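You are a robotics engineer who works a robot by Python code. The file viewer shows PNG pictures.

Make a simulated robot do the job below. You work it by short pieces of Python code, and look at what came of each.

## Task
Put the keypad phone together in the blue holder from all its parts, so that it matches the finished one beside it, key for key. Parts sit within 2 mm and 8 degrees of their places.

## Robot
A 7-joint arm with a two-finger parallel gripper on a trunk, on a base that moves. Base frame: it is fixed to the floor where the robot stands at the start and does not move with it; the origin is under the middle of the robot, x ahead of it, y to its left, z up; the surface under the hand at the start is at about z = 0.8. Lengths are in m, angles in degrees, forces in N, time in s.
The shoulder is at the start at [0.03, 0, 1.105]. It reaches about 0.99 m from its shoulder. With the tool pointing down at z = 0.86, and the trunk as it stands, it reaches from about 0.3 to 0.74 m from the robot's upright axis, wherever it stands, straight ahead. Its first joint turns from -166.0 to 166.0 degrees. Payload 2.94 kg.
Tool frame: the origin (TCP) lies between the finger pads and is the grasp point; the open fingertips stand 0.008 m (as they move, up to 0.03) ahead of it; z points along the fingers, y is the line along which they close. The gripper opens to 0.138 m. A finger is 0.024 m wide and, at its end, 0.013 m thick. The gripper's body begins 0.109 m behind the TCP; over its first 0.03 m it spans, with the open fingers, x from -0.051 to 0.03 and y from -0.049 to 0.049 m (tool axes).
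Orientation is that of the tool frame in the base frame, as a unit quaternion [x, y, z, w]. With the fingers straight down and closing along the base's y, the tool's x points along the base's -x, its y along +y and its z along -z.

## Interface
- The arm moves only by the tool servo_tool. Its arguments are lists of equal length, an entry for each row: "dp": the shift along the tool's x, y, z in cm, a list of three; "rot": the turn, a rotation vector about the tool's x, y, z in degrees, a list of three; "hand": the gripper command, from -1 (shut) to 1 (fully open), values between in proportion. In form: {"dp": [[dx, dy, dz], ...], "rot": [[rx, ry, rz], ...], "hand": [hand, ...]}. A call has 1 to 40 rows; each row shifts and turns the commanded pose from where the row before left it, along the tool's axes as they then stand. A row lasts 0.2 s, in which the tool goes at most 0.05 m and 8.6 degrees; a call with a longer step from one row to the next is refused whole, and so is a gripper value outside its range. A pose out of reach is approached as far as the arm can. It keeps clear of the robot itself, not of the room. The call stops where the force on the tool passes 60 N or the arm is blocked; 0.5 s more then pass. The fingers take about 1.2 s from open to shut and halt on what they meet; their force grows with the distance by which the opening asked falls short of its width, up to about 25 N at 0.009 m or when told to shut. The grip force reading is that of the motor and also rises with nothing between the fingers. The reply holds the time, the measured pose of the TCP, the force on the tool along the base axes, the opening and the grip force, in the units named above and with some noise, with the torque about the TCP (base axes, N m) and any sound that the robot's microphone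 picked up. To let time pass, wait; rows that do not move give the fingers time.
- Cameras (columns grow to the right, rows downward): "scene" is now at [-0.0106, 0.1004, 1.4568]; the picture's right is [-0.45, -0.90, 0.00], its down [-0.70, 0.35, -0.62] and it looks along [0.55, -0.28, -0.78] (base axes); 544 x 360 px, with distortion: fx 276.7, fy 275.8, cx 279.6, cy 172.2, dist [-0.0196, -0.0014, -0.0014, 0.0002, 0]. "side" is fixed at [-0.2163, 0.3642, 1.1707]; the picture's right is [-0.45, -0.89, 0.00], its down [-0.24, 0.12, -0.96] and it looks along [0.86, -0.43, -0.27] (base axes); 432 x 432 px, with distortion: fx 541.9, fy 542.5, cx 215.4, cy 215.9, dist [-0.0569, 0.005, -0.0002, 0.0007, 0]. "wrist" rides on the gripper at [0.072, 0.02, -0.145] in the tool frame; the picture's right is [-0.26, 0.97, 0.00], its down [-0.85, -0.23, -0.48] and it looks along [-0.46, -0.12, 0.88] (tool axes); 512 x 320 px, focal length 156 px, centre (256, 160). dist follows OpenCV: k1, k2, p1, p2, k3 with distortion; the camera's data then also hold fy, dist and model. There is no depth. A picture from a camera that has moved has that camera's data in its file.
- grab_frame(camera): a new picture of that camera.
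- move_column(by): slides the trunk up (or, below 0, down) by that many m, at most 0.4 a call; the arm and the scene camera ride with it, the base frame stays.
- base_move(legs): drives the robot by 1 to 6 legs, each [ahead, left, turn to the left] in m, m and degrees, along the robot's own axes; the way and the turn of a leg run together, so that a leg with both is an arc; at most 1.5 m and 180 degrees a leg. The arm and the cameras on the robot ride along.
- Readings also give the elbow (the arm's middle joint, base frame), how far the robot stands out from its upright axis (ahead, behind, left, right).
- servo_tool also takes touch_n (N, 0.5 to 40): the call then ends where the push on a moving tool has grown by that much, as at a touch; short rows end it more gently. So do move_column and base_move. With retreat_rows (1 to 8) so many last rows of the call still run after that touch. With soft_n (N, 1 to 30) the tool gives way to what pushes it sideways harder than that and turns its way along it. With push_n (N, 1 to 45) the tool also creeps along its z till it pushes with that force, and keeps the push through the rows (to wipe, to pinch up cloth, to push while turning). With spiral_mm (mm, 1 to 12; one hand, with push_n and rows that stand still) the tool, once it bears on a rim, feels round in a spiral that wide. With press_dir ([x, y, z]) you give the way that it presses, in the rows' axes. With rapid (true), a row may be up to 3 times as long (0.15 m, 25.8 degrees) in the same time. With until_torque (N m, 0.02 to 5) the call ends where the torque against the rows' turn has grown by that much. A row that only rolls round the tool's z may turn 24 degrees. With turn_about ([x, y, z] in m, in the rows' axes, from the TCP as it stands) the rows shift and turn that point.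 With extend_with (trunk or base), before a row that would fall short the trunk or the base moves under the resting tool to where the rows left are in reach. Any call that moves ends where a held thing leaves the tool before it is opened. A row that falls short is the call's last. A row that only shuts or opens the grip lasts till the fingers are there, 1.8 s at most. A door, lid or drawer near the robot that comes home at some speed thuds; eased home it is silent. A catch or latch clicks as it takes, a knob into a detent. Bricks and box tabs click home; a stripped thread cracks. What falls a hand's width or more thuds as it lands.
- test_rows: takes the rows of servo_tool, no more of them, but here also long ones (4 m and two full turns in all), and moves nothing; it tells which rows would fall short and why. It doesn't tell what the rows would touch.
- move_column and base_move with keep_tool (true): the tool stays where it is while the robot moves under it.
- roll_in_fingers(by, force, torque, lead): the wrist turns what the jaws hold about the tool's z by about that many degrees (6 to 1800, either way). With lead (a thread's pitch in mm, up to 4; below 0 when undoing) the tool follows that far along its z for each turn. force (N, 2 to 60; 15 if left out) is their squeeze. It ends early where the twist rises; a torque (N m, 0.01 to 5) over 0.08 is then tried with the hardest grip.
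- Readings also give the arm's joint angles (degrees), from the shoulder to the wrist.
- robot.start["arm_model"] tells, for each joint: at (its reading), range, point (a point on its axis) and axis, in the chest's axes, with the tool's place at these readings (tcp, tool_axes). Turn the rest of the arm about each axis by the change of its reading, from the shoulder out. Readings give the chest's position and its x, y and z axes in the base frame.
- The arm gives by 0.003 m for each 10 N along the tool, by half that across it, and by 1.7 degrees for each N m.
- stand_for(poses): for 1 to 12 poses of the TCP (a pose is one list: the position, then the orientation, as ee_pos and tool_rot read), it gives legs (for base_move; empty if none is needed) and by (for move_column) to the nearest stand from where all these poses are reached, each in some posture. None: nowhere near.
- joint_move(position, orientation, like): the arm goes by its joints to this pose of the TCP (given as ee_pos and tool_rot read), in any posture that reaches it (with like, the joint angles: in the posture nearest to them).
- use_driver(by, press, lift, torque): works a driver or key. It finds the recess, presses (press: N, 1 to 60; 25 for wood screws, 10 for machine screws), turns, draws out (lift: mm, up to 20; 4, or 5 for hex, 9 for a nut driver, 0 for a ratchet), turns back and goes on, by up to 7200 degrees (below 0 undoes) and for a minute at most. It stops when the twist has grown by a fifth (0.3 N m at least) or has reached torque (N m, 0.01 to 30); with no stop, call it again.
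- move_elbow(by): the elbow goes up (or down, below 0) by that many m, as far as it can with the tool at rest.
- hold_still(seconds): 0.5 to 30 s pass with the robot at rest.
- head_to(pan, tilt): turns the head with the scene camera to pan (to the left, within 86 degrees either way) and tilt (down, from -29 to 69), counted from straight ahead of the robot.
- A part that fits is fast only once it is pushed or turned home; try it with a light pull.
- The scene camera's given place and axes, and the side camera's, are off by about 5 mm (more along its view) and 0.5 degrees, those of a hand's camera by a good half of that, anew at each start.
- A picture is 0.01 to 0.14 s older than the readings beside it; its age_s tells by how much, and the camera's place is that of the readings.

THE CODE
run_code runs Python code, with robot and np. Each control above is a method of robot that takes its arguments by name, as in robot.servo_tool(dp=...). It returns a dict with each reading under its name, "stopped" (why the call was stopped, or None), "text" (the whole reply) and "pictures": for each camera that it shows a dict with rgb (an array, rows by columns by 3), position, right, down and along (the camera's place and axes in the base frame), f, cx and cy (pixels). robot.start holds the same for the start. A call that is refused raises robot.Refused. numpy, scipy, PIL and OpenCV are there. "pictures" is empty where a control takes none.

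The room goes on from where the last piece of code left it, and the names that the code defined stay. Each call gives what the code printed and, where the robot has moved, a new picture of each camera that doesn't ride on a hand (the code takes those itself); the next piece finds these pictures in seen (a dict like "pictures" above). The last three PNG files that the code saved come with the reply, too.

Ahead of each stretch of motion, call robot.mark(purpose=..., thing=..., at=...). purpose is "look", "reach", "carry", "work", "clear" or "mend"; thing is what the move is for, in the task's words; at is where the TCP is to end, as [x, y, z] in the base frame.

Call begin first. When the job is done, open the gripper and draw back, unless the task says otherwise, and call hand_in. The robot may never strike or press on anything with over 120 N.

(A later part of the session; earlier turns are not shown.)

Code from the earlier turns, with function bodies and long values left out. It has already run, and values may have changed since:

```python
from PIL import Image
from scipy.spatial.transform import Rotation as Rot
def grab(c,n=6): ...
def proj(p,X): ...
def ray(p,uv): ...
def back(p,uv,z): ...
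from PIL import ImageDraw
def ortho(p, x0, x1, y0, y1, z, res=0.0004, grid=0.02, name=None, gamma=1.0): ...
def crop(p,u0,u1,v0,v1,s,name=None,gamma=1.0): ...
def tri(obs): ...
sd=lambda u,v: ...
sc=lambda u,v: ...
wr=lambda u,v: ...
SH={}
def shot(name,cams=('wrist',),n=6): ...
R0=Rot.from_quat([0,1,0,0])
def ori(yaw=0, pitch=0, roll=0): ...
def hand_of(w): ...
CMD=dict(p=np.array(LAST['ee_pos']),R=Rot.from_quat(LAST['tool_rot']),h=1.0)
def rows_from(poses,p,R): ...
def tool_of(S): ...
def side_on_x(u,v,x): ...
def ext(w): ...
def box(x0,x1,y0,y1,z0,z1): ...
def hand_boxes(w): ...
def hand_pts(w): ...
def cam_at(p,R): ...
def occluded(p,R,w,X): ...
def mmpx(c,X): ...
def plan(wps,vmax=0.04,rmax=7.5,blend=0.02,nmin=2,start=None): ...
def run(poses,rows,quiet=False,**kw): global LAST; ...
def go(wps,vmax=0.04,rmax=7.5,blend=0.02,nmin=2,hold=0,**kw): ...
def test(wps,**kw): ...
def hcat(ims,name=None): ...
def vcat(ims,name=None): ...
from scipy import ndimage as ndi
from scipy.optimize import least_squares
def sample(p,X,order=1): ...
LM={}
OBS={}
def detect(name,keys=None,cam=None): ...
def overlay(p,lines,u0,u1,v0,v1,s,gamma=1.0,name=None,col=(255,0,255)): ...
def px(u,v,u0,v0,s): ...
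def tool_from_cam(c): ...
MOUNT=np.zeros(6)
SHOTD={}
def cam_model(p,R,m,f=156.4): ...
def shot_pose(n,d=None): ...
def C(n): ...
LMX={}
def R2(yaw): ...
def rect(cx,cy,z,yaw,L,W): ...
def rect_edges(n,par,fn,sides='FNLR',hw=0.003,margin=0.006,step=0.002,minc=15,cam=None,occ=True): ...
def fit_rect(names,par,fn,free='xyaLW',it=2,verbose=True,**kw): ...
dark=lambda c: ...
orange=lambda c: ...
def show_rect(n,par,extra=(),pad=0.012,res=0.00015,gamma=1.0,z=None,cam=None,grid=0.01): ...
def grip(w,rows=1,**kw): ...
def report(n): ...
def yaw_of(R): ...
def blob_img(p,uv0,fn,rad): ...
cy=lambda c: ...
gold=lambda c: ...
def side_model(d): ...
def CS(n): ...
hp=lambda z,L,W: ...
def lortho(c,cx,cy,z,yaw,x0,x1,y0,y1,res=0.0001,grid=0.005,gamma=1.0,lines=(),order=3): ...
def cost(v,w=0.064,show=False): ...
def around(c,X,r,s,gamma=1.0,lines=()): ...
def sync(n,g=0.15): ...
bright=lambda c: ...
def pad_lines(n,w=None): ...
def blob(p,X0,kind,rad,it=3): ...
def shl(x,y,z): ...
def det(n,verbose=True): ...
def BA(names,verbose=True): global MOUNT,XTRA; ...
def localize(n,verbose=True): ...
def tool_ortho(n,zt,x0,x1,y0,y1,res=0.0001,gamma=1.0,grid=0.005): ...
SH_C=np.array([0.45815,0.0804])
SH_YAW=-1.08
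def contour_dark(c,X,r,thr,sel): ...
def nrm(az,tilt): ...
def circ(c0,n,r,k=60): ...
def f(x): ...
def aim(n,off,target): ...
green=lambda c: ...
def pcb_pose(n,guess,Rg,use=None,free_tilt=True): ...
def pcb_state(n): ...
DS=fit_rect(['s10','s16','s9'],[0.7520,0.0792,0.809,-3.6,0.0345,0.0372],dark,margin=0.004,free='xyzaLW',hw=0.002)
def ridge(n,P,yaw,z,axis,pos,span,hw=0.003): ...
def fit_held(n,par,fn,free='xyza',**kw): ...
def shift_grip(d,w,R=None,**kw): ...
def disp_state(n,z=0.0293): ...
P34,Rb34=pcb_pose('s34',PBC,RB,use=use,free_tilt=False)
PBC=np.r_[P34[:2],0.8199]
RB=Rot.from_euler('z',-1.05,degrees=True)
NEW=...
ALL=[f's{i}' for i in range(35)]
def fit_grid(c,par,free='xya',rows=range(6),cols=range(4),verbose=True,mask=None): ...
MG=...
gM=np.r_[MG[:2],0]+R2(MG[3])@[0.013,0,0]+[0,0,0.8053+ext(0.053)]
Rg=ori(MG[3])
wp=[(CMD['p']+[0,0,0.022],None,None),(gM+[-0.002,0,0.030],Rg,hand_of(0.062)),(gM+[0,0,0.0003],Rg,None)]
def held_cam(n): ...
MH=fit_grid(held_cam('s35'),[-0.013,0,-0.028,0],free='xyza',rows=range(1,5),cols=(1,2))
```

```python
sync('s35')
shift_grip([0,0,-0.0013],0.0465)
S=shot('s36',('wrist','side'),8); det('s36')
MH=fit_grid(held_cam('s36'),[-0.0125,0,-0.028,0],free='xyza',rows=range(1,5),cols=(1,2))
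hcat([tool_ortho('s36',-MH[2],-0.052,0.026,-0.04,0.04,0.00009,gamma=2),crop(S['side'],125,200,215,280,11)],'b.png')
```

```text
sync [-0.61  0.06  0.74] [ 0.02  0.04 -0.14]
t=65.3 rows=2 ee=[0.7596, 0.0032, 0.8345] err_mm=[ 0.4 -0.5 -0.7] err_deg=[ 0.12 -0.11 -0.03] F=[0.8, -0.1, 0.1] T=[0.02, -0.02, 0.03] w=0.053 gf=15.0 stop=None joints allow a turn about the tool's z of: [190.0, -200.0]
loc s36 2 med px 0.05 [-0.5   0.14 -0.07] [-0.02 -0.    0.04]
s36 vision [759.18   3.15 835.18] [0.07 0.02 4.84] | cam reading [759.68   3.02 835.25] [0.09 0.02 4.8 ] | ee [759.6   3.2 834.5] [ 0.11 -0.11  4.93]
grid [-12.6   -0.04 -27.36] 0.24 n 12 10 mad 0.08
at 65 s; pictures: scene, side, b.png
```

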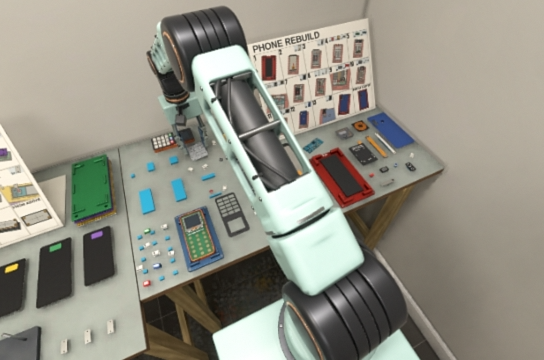

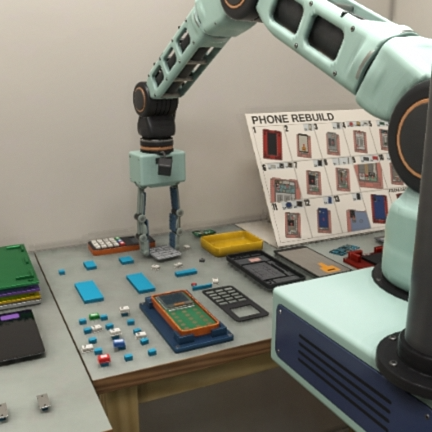

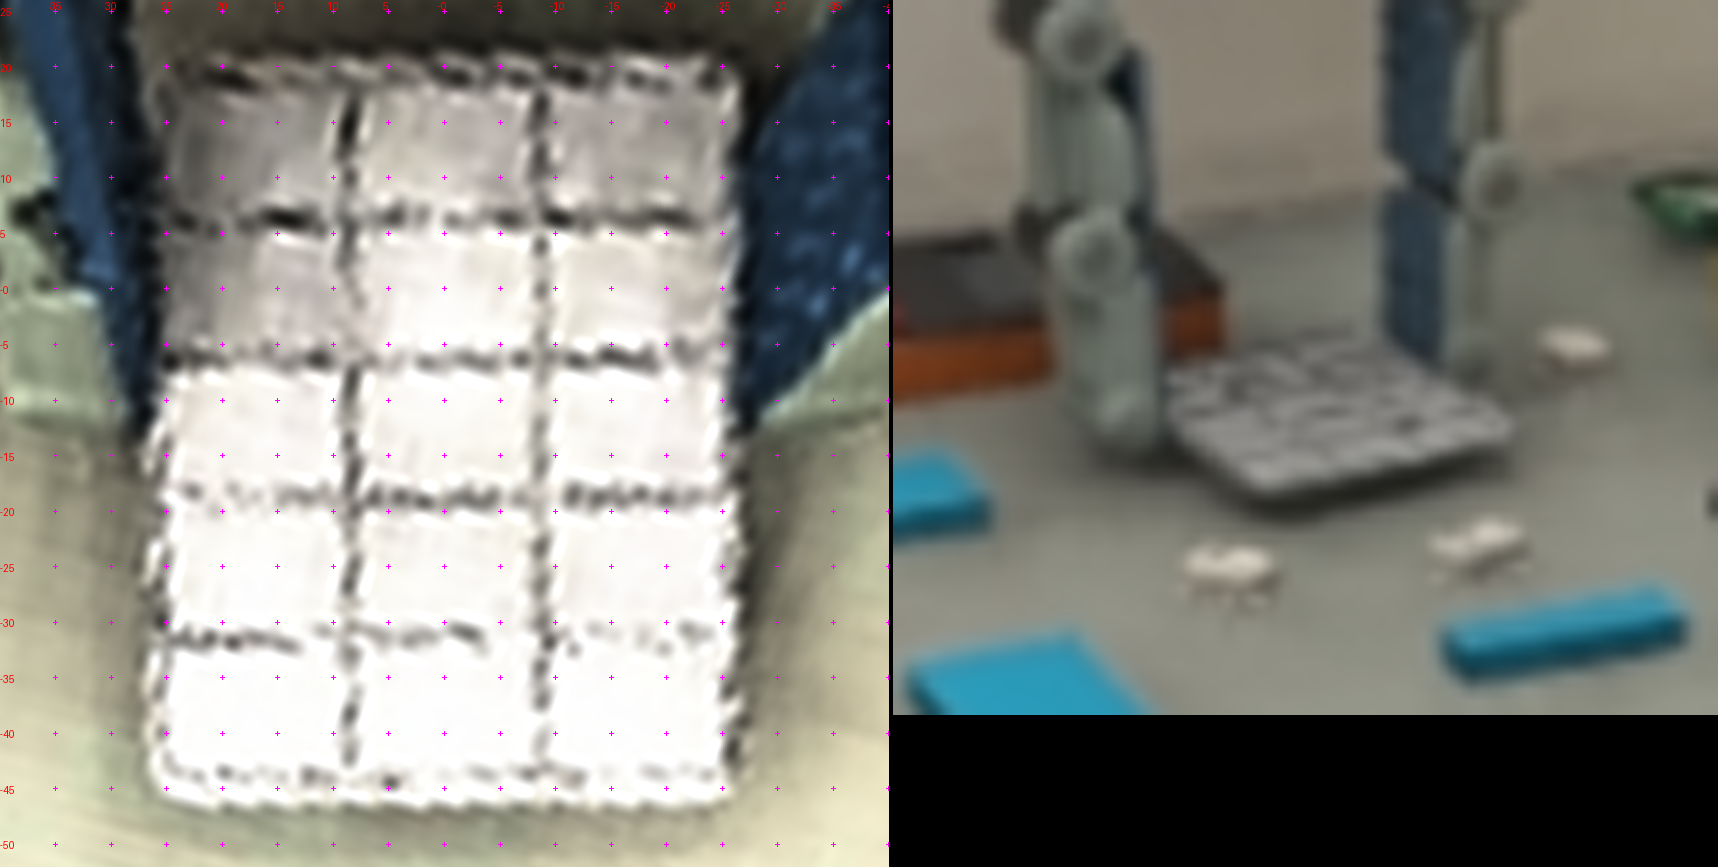

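```python
sync('s36')
OFFM=np.array([0.01255,0,0.0293]); MT=PBC+RB.apply([-0.0295,0,0]); MT[1]=shl(-0.03,0,0)[1]+0.0001
Rp=ori(SH_YAW-0.15,5); tM=np.r_[MT[:2],0.8292]-Rp.apply(OFFM); print(tM)
robot.mark(purpose='carry',thing='key mat onto the board',at=[tM[0],tM[1],0.854])
wp=[(CMD['p']+[-0.002,0,0.040],None),(tM+[0,0,0.020],Rp),(tM,Rp)]
print(test(wp))
go(wp,blend=0.012,vmax=0.035)
S=shot('s37',('wrist','side'),8); det('s37'); print(list(OBS['s37']))
def mat_state(n):
    M=fit_grid(held_cam(n),[-0.0126,0,-0.0276,0.2],free='xya',rows=range(1,5),cols=(1,2)); p,R=shot_pose(n)
    for nm,x in(('near',-0.0335),('far',0.0335)):
        q=R0.inv().apply(M[:3]+R2(M[3])@[x,0,-0.0017]); print(nm,((p+R.apply(q)-shl(0,0,0.8199))@R2(SH_YAW)*1000).round(2),end=' ')
    print('(want -63.4 / 3.5, y 0.1)')
mat_state('s37')
hcat([crop(S['wrist'],190,340,50,200,6,gamma=1.5),crop(S['side'],130,245,260,365,8)],'a.png')
```

```text
sync [ 0.02 -0.59  0.  ] [ 0.07  0.01 -0.12]
[0.43825836 0.0808519  0.85948231]
every row is in reach
t=68.5 rows=14 ee=[0.4399, 0.082, 0.8587] err_mm=[ 1.6  1.1 -0.8] err_deg=[-0.17  0.19 -0.04] F=[0.7, -0.4, 0.3] T=[0.01, 0.01, 0.0] w=0.053 gf=14.7 stop=None joints allow a turn about the tool's z of: [210.0, -260.0]
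   q [-29.4, 18.8, -1.4, 136.8, -6.1, 20.4, 35.0] chest [0.1005, -0.0704, 1.1044]
loc s37 9 med px 0.03 [-0.05  0.21 -1.05] [-0.01  0.    0.  ]
s37 vision [439.13  81.32 858.93] [-0.18 -4.94 -1.31] | cam reading [439.18  81.11 859.98] [-0.17 -4.94 -1.31] | ee [439.9  82.  858.7] [-0.23 -4.81 -1.26]
['st01', 'st02', 'st10', 'st12', 'st20', 'st30', 'st31', 'st40', 'stC']
grid [-12.62  -0.02 -27.6 ] 0.12 n 10 10 mad 0.08
near [-62.47   0.58   5.87] far [ 4.28  0.46 11.64] (want -63.4 / 3.5, y 0.1)
at 68 s; pictures: scene, side, a.png
```

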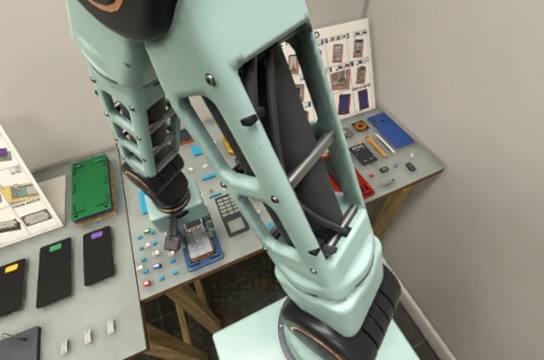

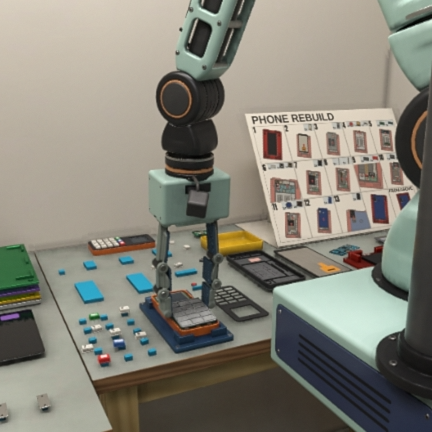

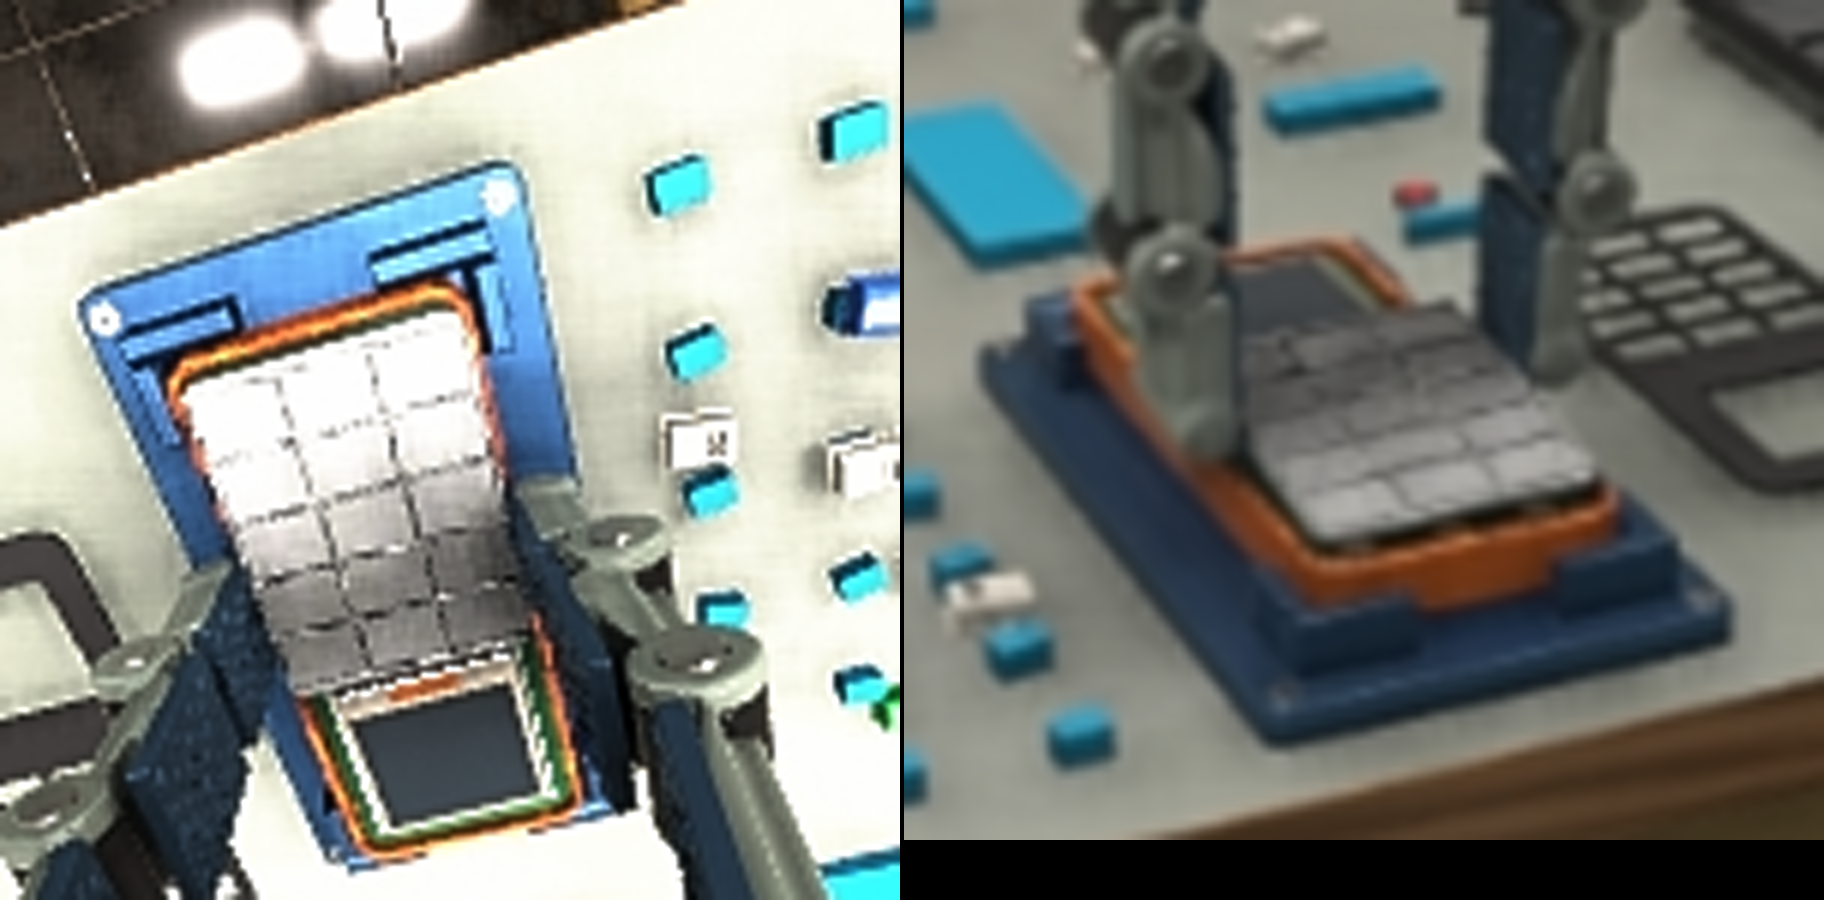

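```python
sync('s37')
t=CMD['p']+[-0.0009,-0.00035,0]
go([(t+[0,0,-0.0012],None),([t[0],t[1],0.8505],None)],vmax=0.002,blend=0.0005,touch_n=3)
S=shot('s38',('wrist','side'),8); det('s38'); mat_state('s38')
hcat([lortho(C('s38'),*SH_C,0.823,SH_YAW,-0.072,0.02,-0.036,0.036,0.0001,gamma=1.5),crop(S['side'],140,235,270,355,10)],'a.png')
```

```text
sync [ 0.87  0.46 -0.55] [-0.12  0.07 -0.08]
t=70.0 rows=7 ee=[0.4374, 0.0819, 0.8548] err_mm=[-0.8  0.9  4.3] err_deg=[-0.04  0.18 -0.02] F=[0.7, -1.7, 0.5] T=[0.03, 0.04, -0.01] w=0.053 gf=14.6 stop=stopped in row 5: the force on the tool changed by as much as was asked; the commanded pose now lies on the row's line, as far along as the tool got joints allow a turn about the tool's z of: [210.0, -260.0] stopped in row 5: the force on the tool changed by as much as was asked; the commanded pose now lies on the row's line, as far along as the tool got
   q [-29.5, 19.4, -1.4, 137.0, -6.2, 19.5, 35.2] chest [0.1004, -0.0704, 1.1044]
loc s38 9 med px 0.03 [ 0.37  0.9  -1.64] [ 0.   -0.    0.01]
s38 vision [437.77  81.22 854.92] [-0.06 -4.82 -1.26] | cam reading [437.4   80.32 856.56] [-0.06 -4.82 -1.27] | ee [437.4  81.9 854.8] [-0.11 -4.81 -1.26]
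grid [-12.62  -0.02 -27.6 ] 0.15 n 10 10 mad 0.06
near [-63.88   0.47   1.95] far [2.88 0.43 7.58] (want -63.4 / 3.5, y 0.1)
at 70 s; pictures: scene, side, a.png
```

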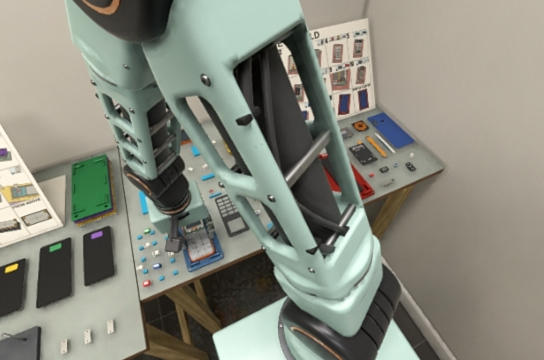

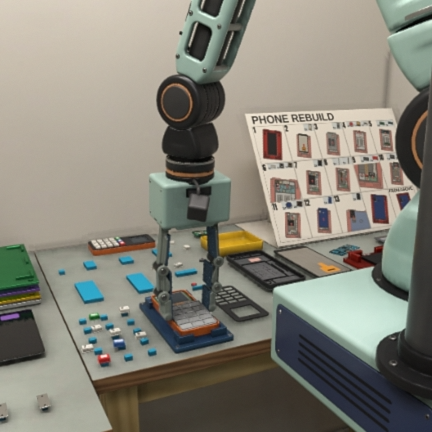

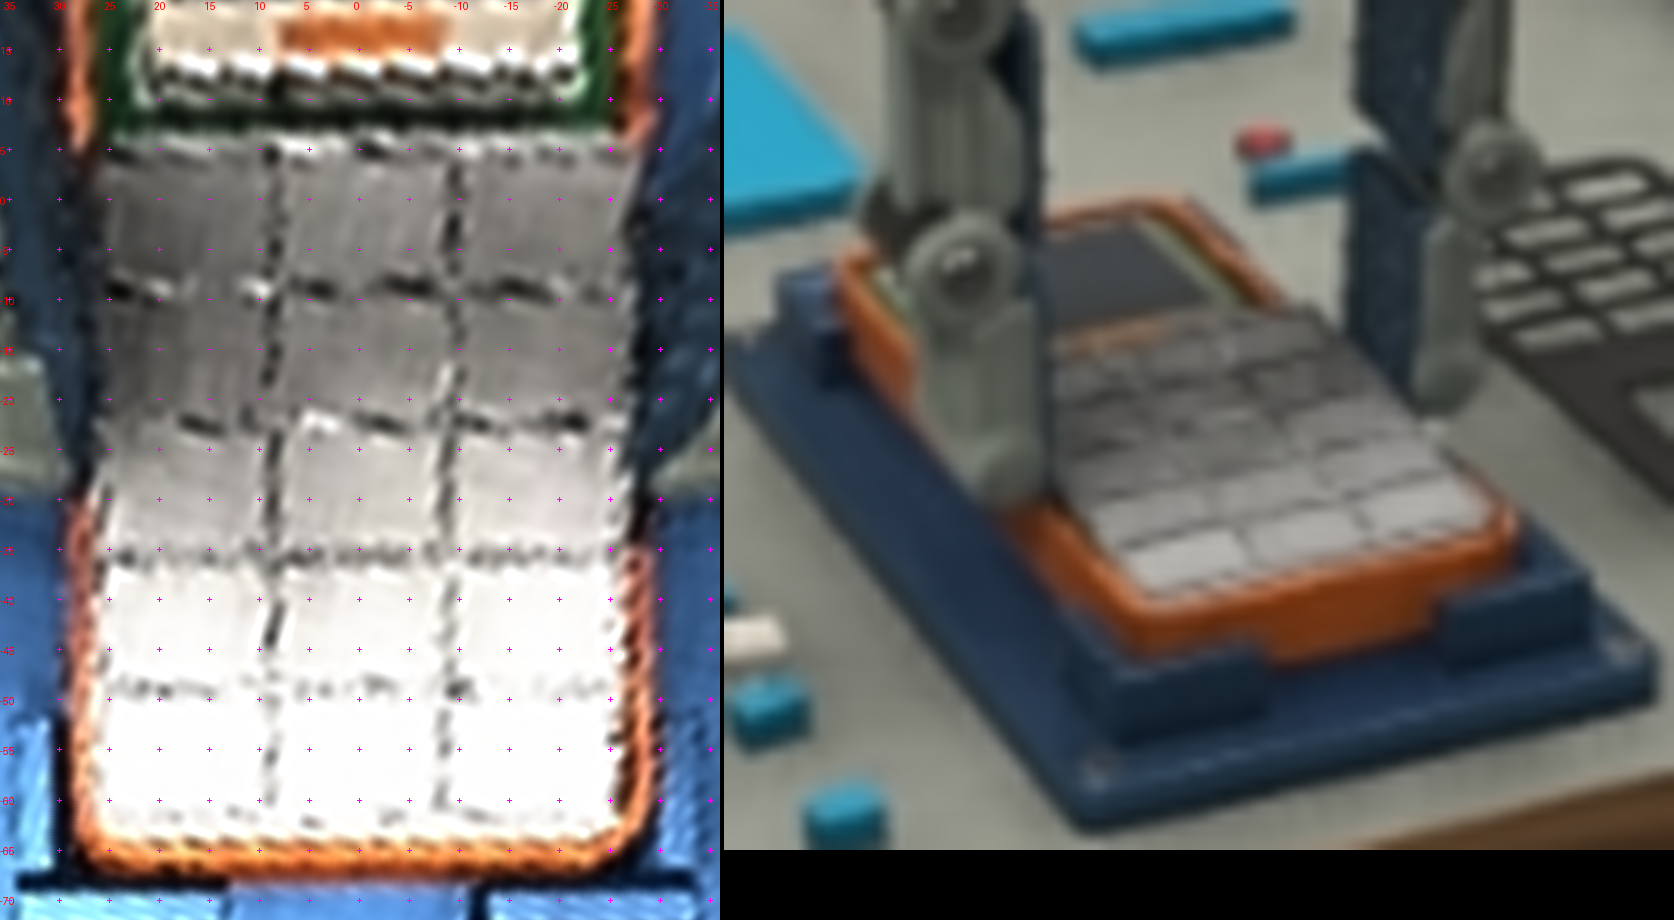

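```python
sync('s38',0)
t=CMD['p']+[0.0004,-0.0004,0]
go([(t,None),([t[0],t[1],0.851],None)],vmax=0.0015,blend=0.0003,touch_n=3)
S=shot('s39',('wrist','side'),8); det('s39'); mat_state('s39')
hcat([lortho(C('s39'),*SH_C,0.823,SH_YAW,-0.072,0.02,-0.036,0.036,0.0001,gamma=1.5),crop(S['side'],140,235,270,355,10)],'a.png')
```

```text
sync [ 0.37 -0.68  0.12] [ 0.01  0.17 -0.02]
t=71.2 rows=5 ee=[0.4395, 0.0801, 0.8542] err_mm=[ 1.3 -0.7  3.2] err_deg=[-0.27  0.06 -0.03] F=[-0.3, 0.4, 0.9] T=[0.02, -0.01, 0.04] w=0.053 gf=14.6 stop=stopped in row 3: the force on the tool changed by as much as was asked; the commanded pose now lies on the row's line, as far along as the tool got joints allow a turn about the tool's z of: [210.0, -260.0] stopped in row 3: the force on the tool changed by as much as was asked; the commanded pose now lies on the row's line, as far along as the tool got
   q [-29.4, 19.5, -1.5, 137.0, -6.2, 19.4, 35.1] chest [0.1004, -0.0704, 1.1044]
loc s39 10 med px 0.05 [ 0.11  0.54 -1.35] [ 0.07 -0.03 -0.03]
s39 vision [438.52  80.78 854.2 ] [-0.09 -4.89 -1.26] | cam reading [438.4   80.24 855.56] [-0.16 -4.86 -1.23] | ee [439.5  80.1 854.2] [-0.34 -4.93 -1.26]
grid [-12.62  -0.03 -27.6 ] 0.13 n 9 10 mad 0.08
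near [-63.09   0.03   1.18] far [ 3.66 -0.03  6.89] (want -63.4 / 3.5, y 0.1)
at 71 s; pictures: scene, side, a.png
```

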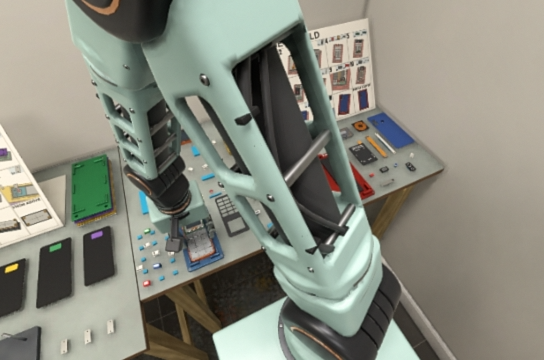

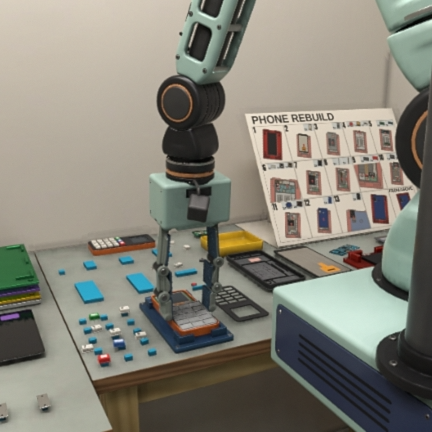

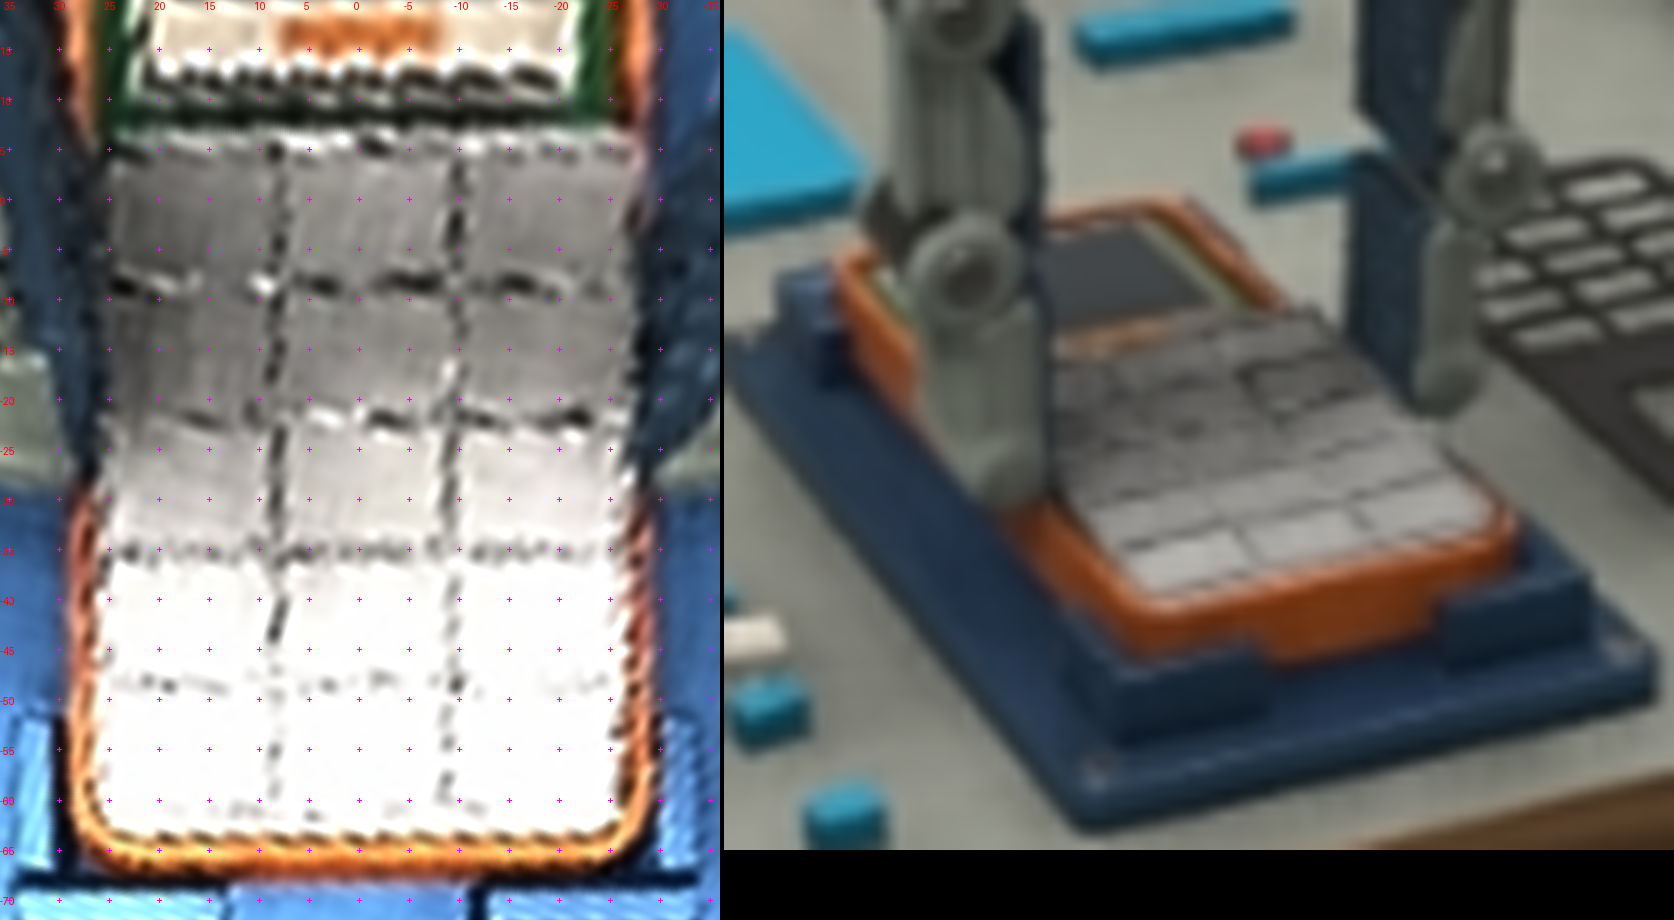

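```python
sync('s39',0)
go([(CMD['p']+[-0.0005,0.0,0.0],None)],nmin=1,quiet=True)
S=shot('s40',('wrist',),6); det('s40',False); mat_state('s40')
robot.mark(purpose='clear',thing='key mat',at=(CMD['p']+[0,0,0.03]).tolist())
grip(0.058)
S=shot('s41',('wrist','side'),8); det('s41')
M41=fit_grid(C('s41'),[*shl(-0.0298,0,0.8216),SH_YAW],free='xyza',rows=range(1,5),cols=(1,2))
M41=fit_grid(C('s41'),[*shl(-0.0298,0,0.8216),SH_YAW],rows=range(1,5),cols=(1,2)); print('in shell',((M41[:3]-shl(0,0,0))@R2(SH_YAW)*1000).round(2))
hcat([lortho(C('s41'),*SH_C,0.8218,SH_YAW,-0.072,0.02,-0.036,0.036,0.0001,gamma=1.5),crop(S['side'],140,235,270,355,10)],'a.png')
```

```text
sync [-0.98  0.68  0.  ] [-0.01  0.1  -0.02]
t=71.9 rows=3 ee=[0.4395, 0.0801, 0.8542] err_mm=[ 1.5 -0.7 -0. ] err_deg=[-0.15  0.06 -0.03] F=[-0.4, 0.1, 0.8] T=[-0.01, -0.01, -0.02] w=0.053 gf=14.6 stop=None joints allow a turn about the tool's z of: [210.0, -260.0]
grid [-12.62  -0.01 -27.6 ] 0.15 n 10 10 mad 0.08
near [-63.14   0.01   1.17] far [ 3.61 -0.03  6.87] (want -63.4 / 3.5, y 0.1)
t=72.7 rows=1 ee=[0.4395, 0.0802, 0.8542] err_mm=[ 1.5 -0.6 -0. ] err_deg=[-0.15  0.06 -0.03] F=[-0.6, 0.5, -0.5] T=[0.0, 0.01, -0.03] w=0.0578 gf=0.1 stop=None mean force: [-0.38, -0.08, -0.36] joints allow a turn about the tool's z of: [210.0, -260.0]
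loc s41 9 med px 0.04 [ 0.1   0.52 -1.33] [ 0.07 -0.03 -0.04]
s41 vision [438.48  80.77 854.22] [-0.09 -4.88 -1.27] | cam reading [438.39  80.25 855.54] [-0.16 -4.85 -1.22] | ee [439.5  80.2 854.2] [-0.23 -4.93 -1.26]
grid [428.31  80.72 821.5 ] -1.07 n 8 9 mad 0.07
grid [428.27  80.73 821.6 ] -1.08 n 8 9 mad 0.07
in shell [-29.88  -0.23 821.6 ]
at 73 s; pictures: scene, side, a.png
```

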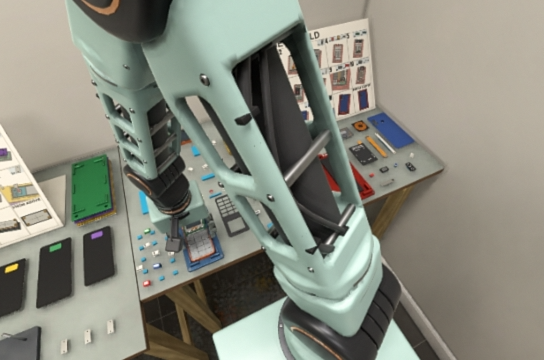

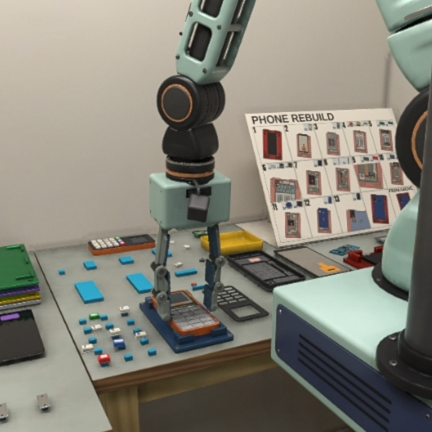

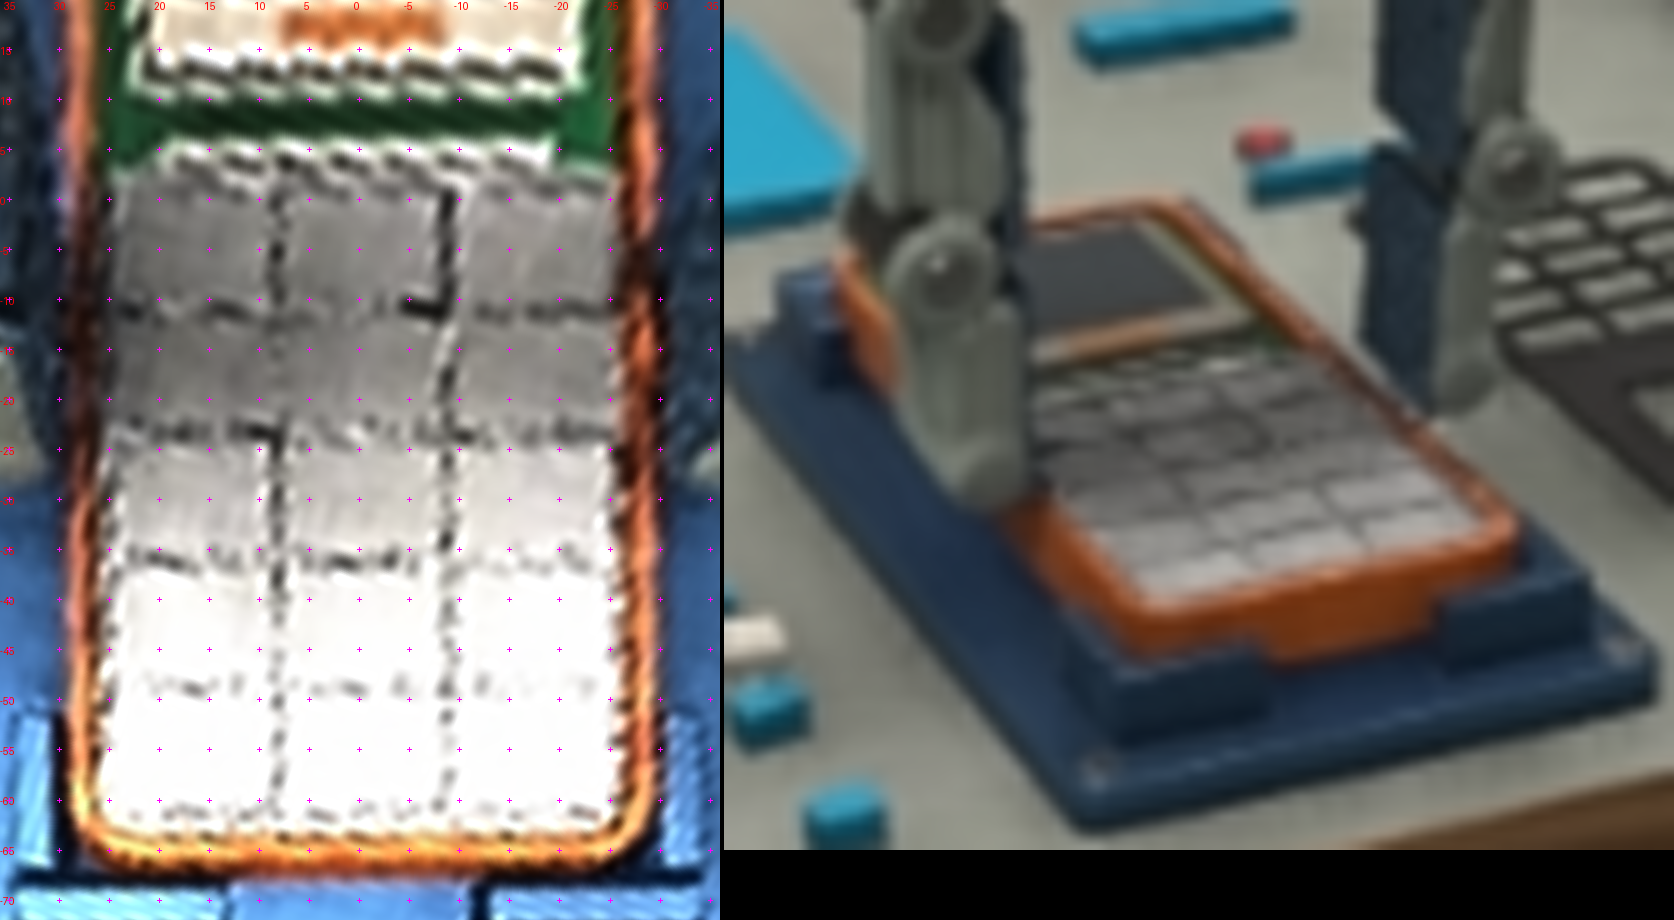

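```python
MATC=shl(-0.0297,-0.00015,0)
def tile(ims,ncol,name=None):
    return vcat([hcat(ims[i:i+ncol]) for i in range(0,len(ims),ncol)],name)
tile([lortho(C(n),0.828,0.075,z,-90,-0.022,0.022,-0.032,0.032,0.00011,grid=0.005,gamma=1.2) for z in(0.8195,0.8155) for n in('s9','s16','s28')],3,'a.png')
crop(SH['s16']['wrist'],0,170,85,155,10,'b.png',gamma=0.8)
tile([around(C(n),[0.683,0.038,0.803],16,14,2) for n in('s10','s11','s28','s35')]+[around(C(n),[0.675,-0.003,0.803],16,14,2) for n in('s28','s29','s35','s36')],4,'c.png')
```

```text
at 73 s; pictures: a.png, b.png, c.png
```

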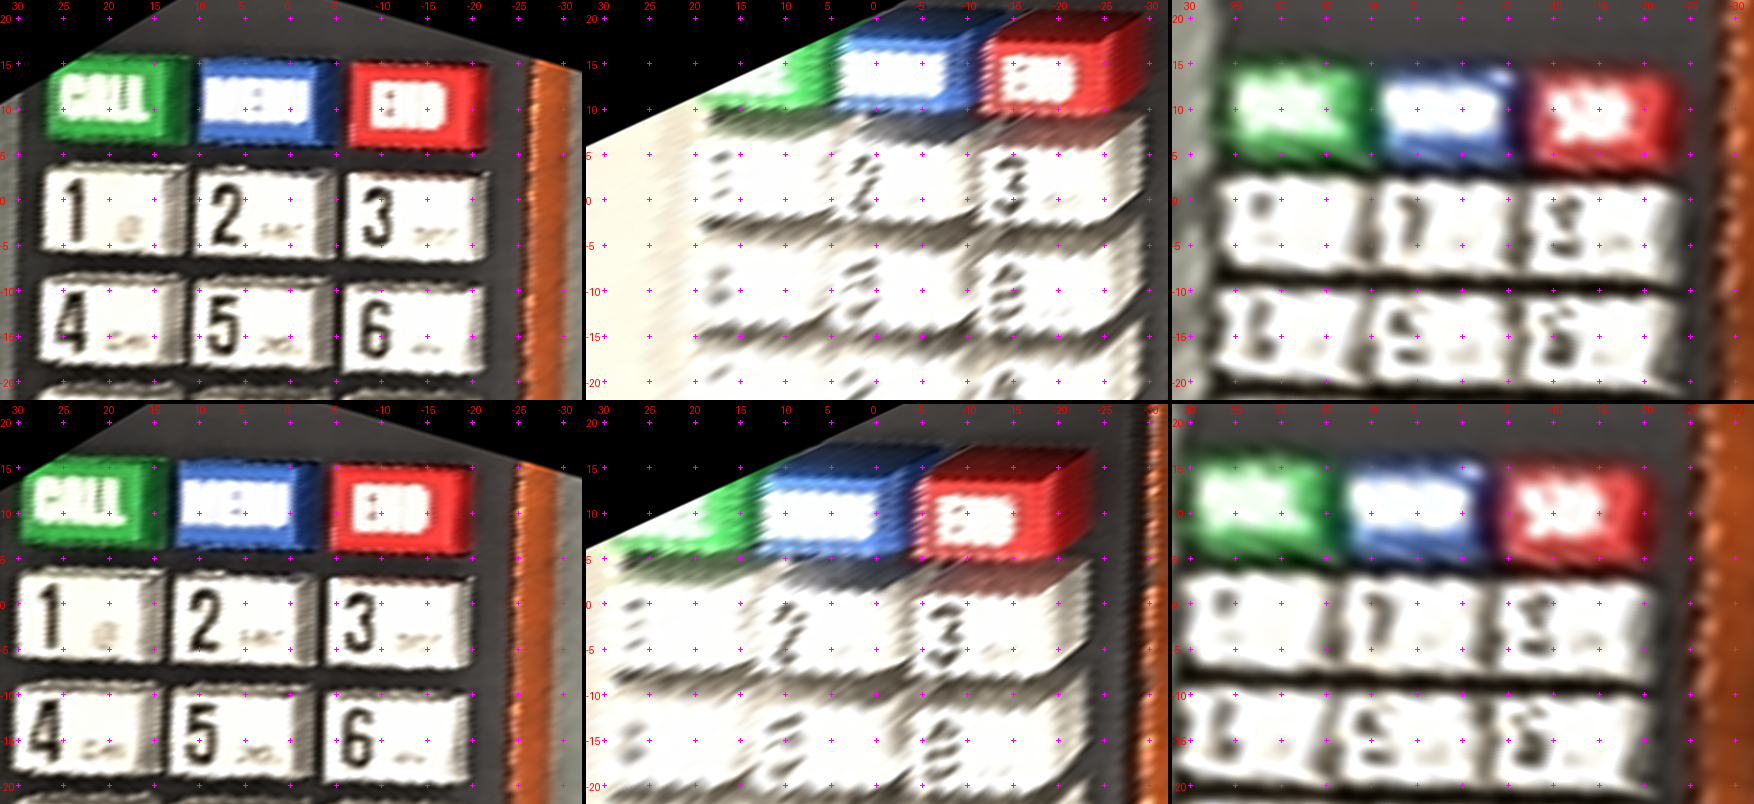

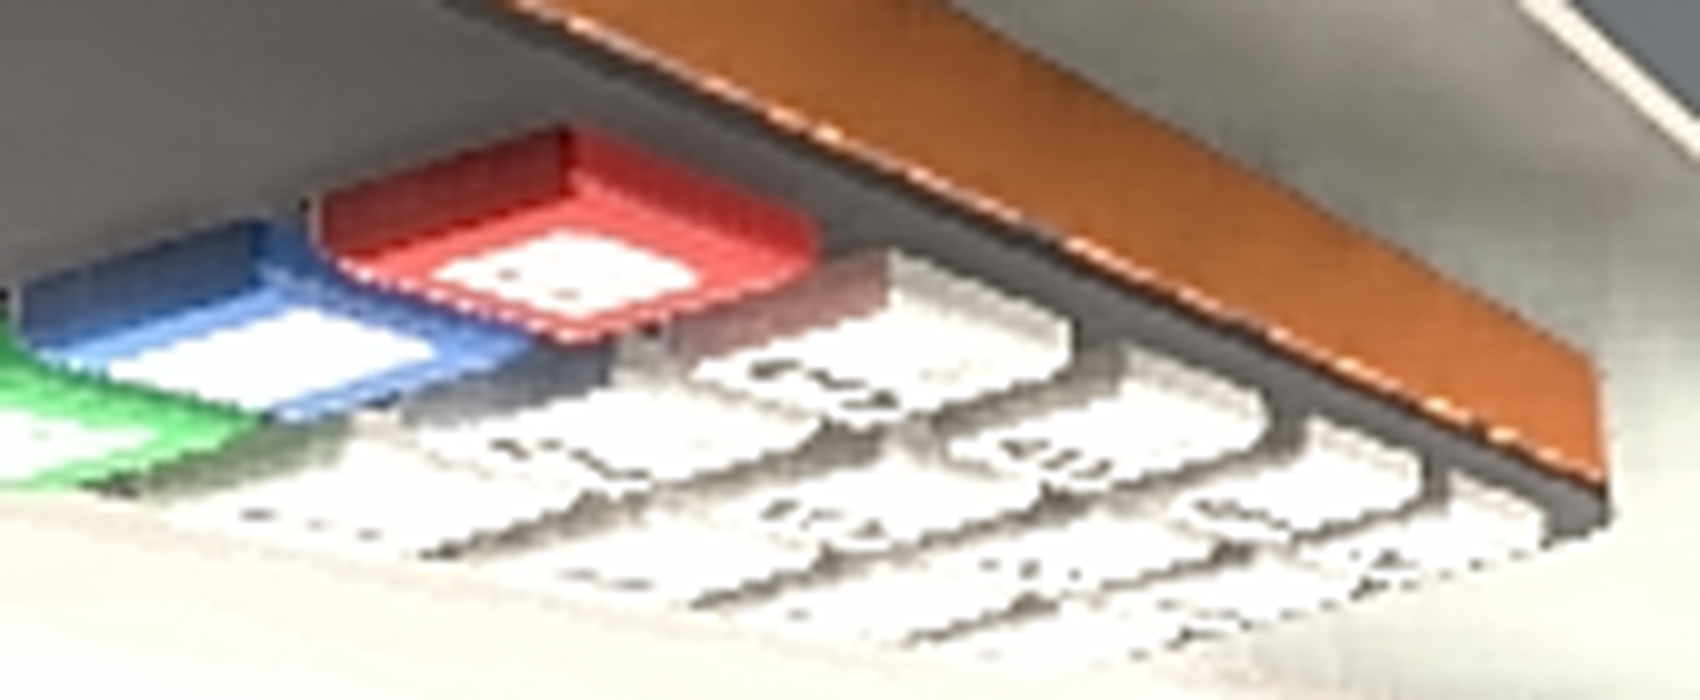

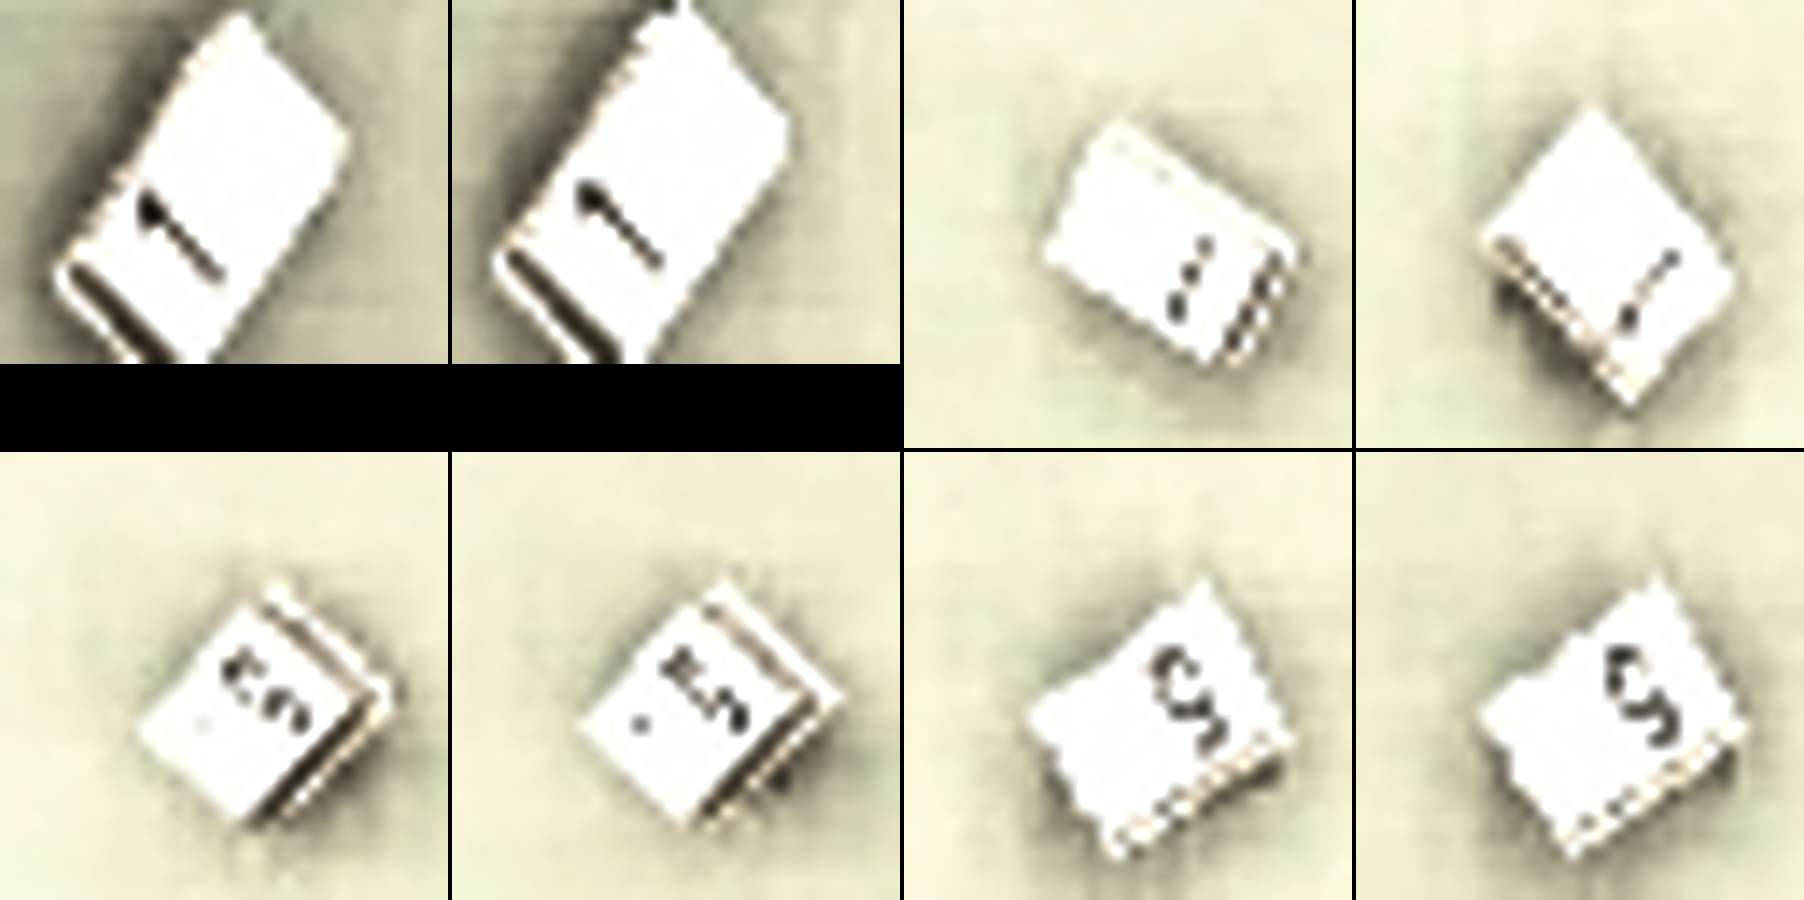

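```python
KEY={'A':[0.5225,0.1495,0.812],'B':[0.4565,0.1815,0.812],'C':[0.4425,0.148,0.806],'D':[0.489,0.198,0.806],'E':[0.440,0.223,0.806],'F':[0.527,0.196,0.806],'G':[0.4235,0.186,0.812],'H':[0.392,0.213,0.812],
     'I':[0.683,0.038,0.806],'J':[0.675,-0.002,0.806],'K':[0.573,-0.030,0.806],'L':[0.760,-0.059,0.806],'M':[0.801,-0.044,0.806],'N':[0.455,-0.258,0.806],'O':[0.436,-0.60,0.806]}
def usable(X,names,maxres=1.7,r=0.011):
    out=[]
    for n in names:
        c=C(n); X=np.array(X); ring=X+np.array([[r,r,0],[r,-r,0],[-r,r,0],[-r,-r,0],[0,0,0]])
        if ((ring-c['position'])@c['along']).min()<0.03: continue
        uv=proj(c,ring)
        if uv.min()<0 or uv[:,0].max()>511 or uv[:,1].max()>319: continue
        if occluded(*shot_pose(n),SH[n]['w']+0.003,X+(ring-X)*0.7).any(): continue
        m=mmpx(c,[X])[0]
        if m[0]<maxres: out.append((n,m.mean()))
    return out
def splat(X,names,yaw=0,half=(0.012,0.012),res=0.00007,sig=0.00035,gamma=1.5,grid=True,raw=False):
    X=np.array(X); xs=np.arange(half[0],-half[0],-res); ys=np.arange(half[1],-half[1],-res); acc=np.zeros((len(xs),len(ys),3)); wt=np.zeros((len(xs),len(ys)))
    for n in names:
        c=C(n); u,v=proj(c,X).round().astype(int); vv,uu=np.mgrid[max(0,v-40):min(320,v+40),max(0,u-40):min(512,u+40)]
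        Q=(back(c,np.stack([uu,vv],-1),X[2])-X)@R2(yaw); i=np.round((half[0]-Q[...,0])/res).astype(int); j=np.round((half[1]-Q[...,1])/res).astype(int)
        ok=(i>=0)&(i<len(xs))&(j>=0)&(j<len(ys)); np.add.at(acc,(i[ok],j[ok]),c['rgb'][vv[ok],uu[ok]]); np.add.at(wt,(i[ok],j[ok]),1)
    s=sig/res; F=lambda a,s:ndi.gaussian_filter(a,(s,s)+(0,)*(a.ndim-2))
    im=(F(acc,s)+0.03*F(acc,2.5*s))/((F(wt,s)+0.03*F(wt,2.5*s))[...,None]+1e-12)
    if raw: return im
    I=Image.fromarray((255*(np.clip(im,0,255)/255)**gamma).astype(np.uint8)); d=ImageDraw.Draw(I)
    if grid:
        for x in np.arange(-0.03,0.031,0.005):
            for y in np.arange(-0.03,0.031,0.005):
                u=(half[1]-y)/res; v=(half[0]-x)/res; d.line([u-1,v,u+1,v],fill=(255,0,255)); d.line([u,v-1,u,v+1],fill=(255,0,255))
    return I
ALL=[f's{i}' for i in range(42)]; ims=[]
for k,X in KEY.items():
    us=usable(X,ALL,1.7) or usable(X,ALL,3.5); print(k,len(us),sorted([(round(m,2),n) for n,m in us])[:4])
    if not us: continue
    I=splat(X,[n for n,m in us],sig=0.0003 if len(us)>7 else 0.00045,gamma=2); ImageDraw.Draw(I).text((3,3),k,fill=(255,0,0)); ims.append(I)
tile(ims,5,'a.png')
```

```text
A 5 [(np.float64(0.81), 's4'), (np.float64(0.94), 's3'), (np.float64(1.0), 's11'), (np.float64(1.01), 's10')]
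B 19 [(np.float64(1.0), 's31'), (np.float64(1.0), 's32'), (np.float64(1.0), 's33'), (np.float64(1.0), 's34')]
C 14 [(np.float64(1.0), 's31'), (np.float64(1.0), 's32'), (np.float64(1.0), 's33'), (np.float64(1.0), 's34')]
D 16 [(np.float64(1.16), 's31'), (np.float64(1.16), 's32'), (np.float64(1.17), 's30'), (np.float64(1.17), 's33')]
E 19 [(np.float64(0.92), 's30'), (np.float64(0.92), 's31'), (np.float64(0.92), 's32'), (np.float64(0.92), 's33')]
F 9 [(np.float64(0.8), 's4'), (np.float64(0.94), 's3'), (np.float64(1.25), 's10'), (np.float64(1.25), 's11')]
G 19 [(np.float64(0.85), 's31'), (np.float64(0.85), 's32'), (np.float64(0.85), 's33'), (np.float64(0.85), 's34')]
H 13 [(np.float64(0.83), 's8'), (np.float64(0.85), 's6'), (np.float64(0.86), 's25'), (np.float64(0.86), 's7')]
I 6 [(np.float64(0.89), 's36'), (np.float64(0.9), 's35'), (np.float64(1.01), 's28'), (np.float64(1.01), 's29')]
J 7 [(np.float64(0.89), 's36'), (np.float64(0.9), 's35'), (np.float64(1.04), 's28'), (np.float64(1.04), 's29')]
K 10 [(np.float64(0.91), 's20'), (np.float64(0.91), 's21'), (np.float64(0.97), 's19'), (np.float64(1.02), 's13')]
L 2 [(np.float64(1.53), 's28'), (np.float64(1.53), 's29')]
M 0 []
N 20 [(np.float64(1.72), 's31'), (np.float64(1.72), 's32'), (np.float64(1.73), 's33'), (np.float64(1.73), 's34')]
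O 0 []
at 73 s; pictures: a.png
```

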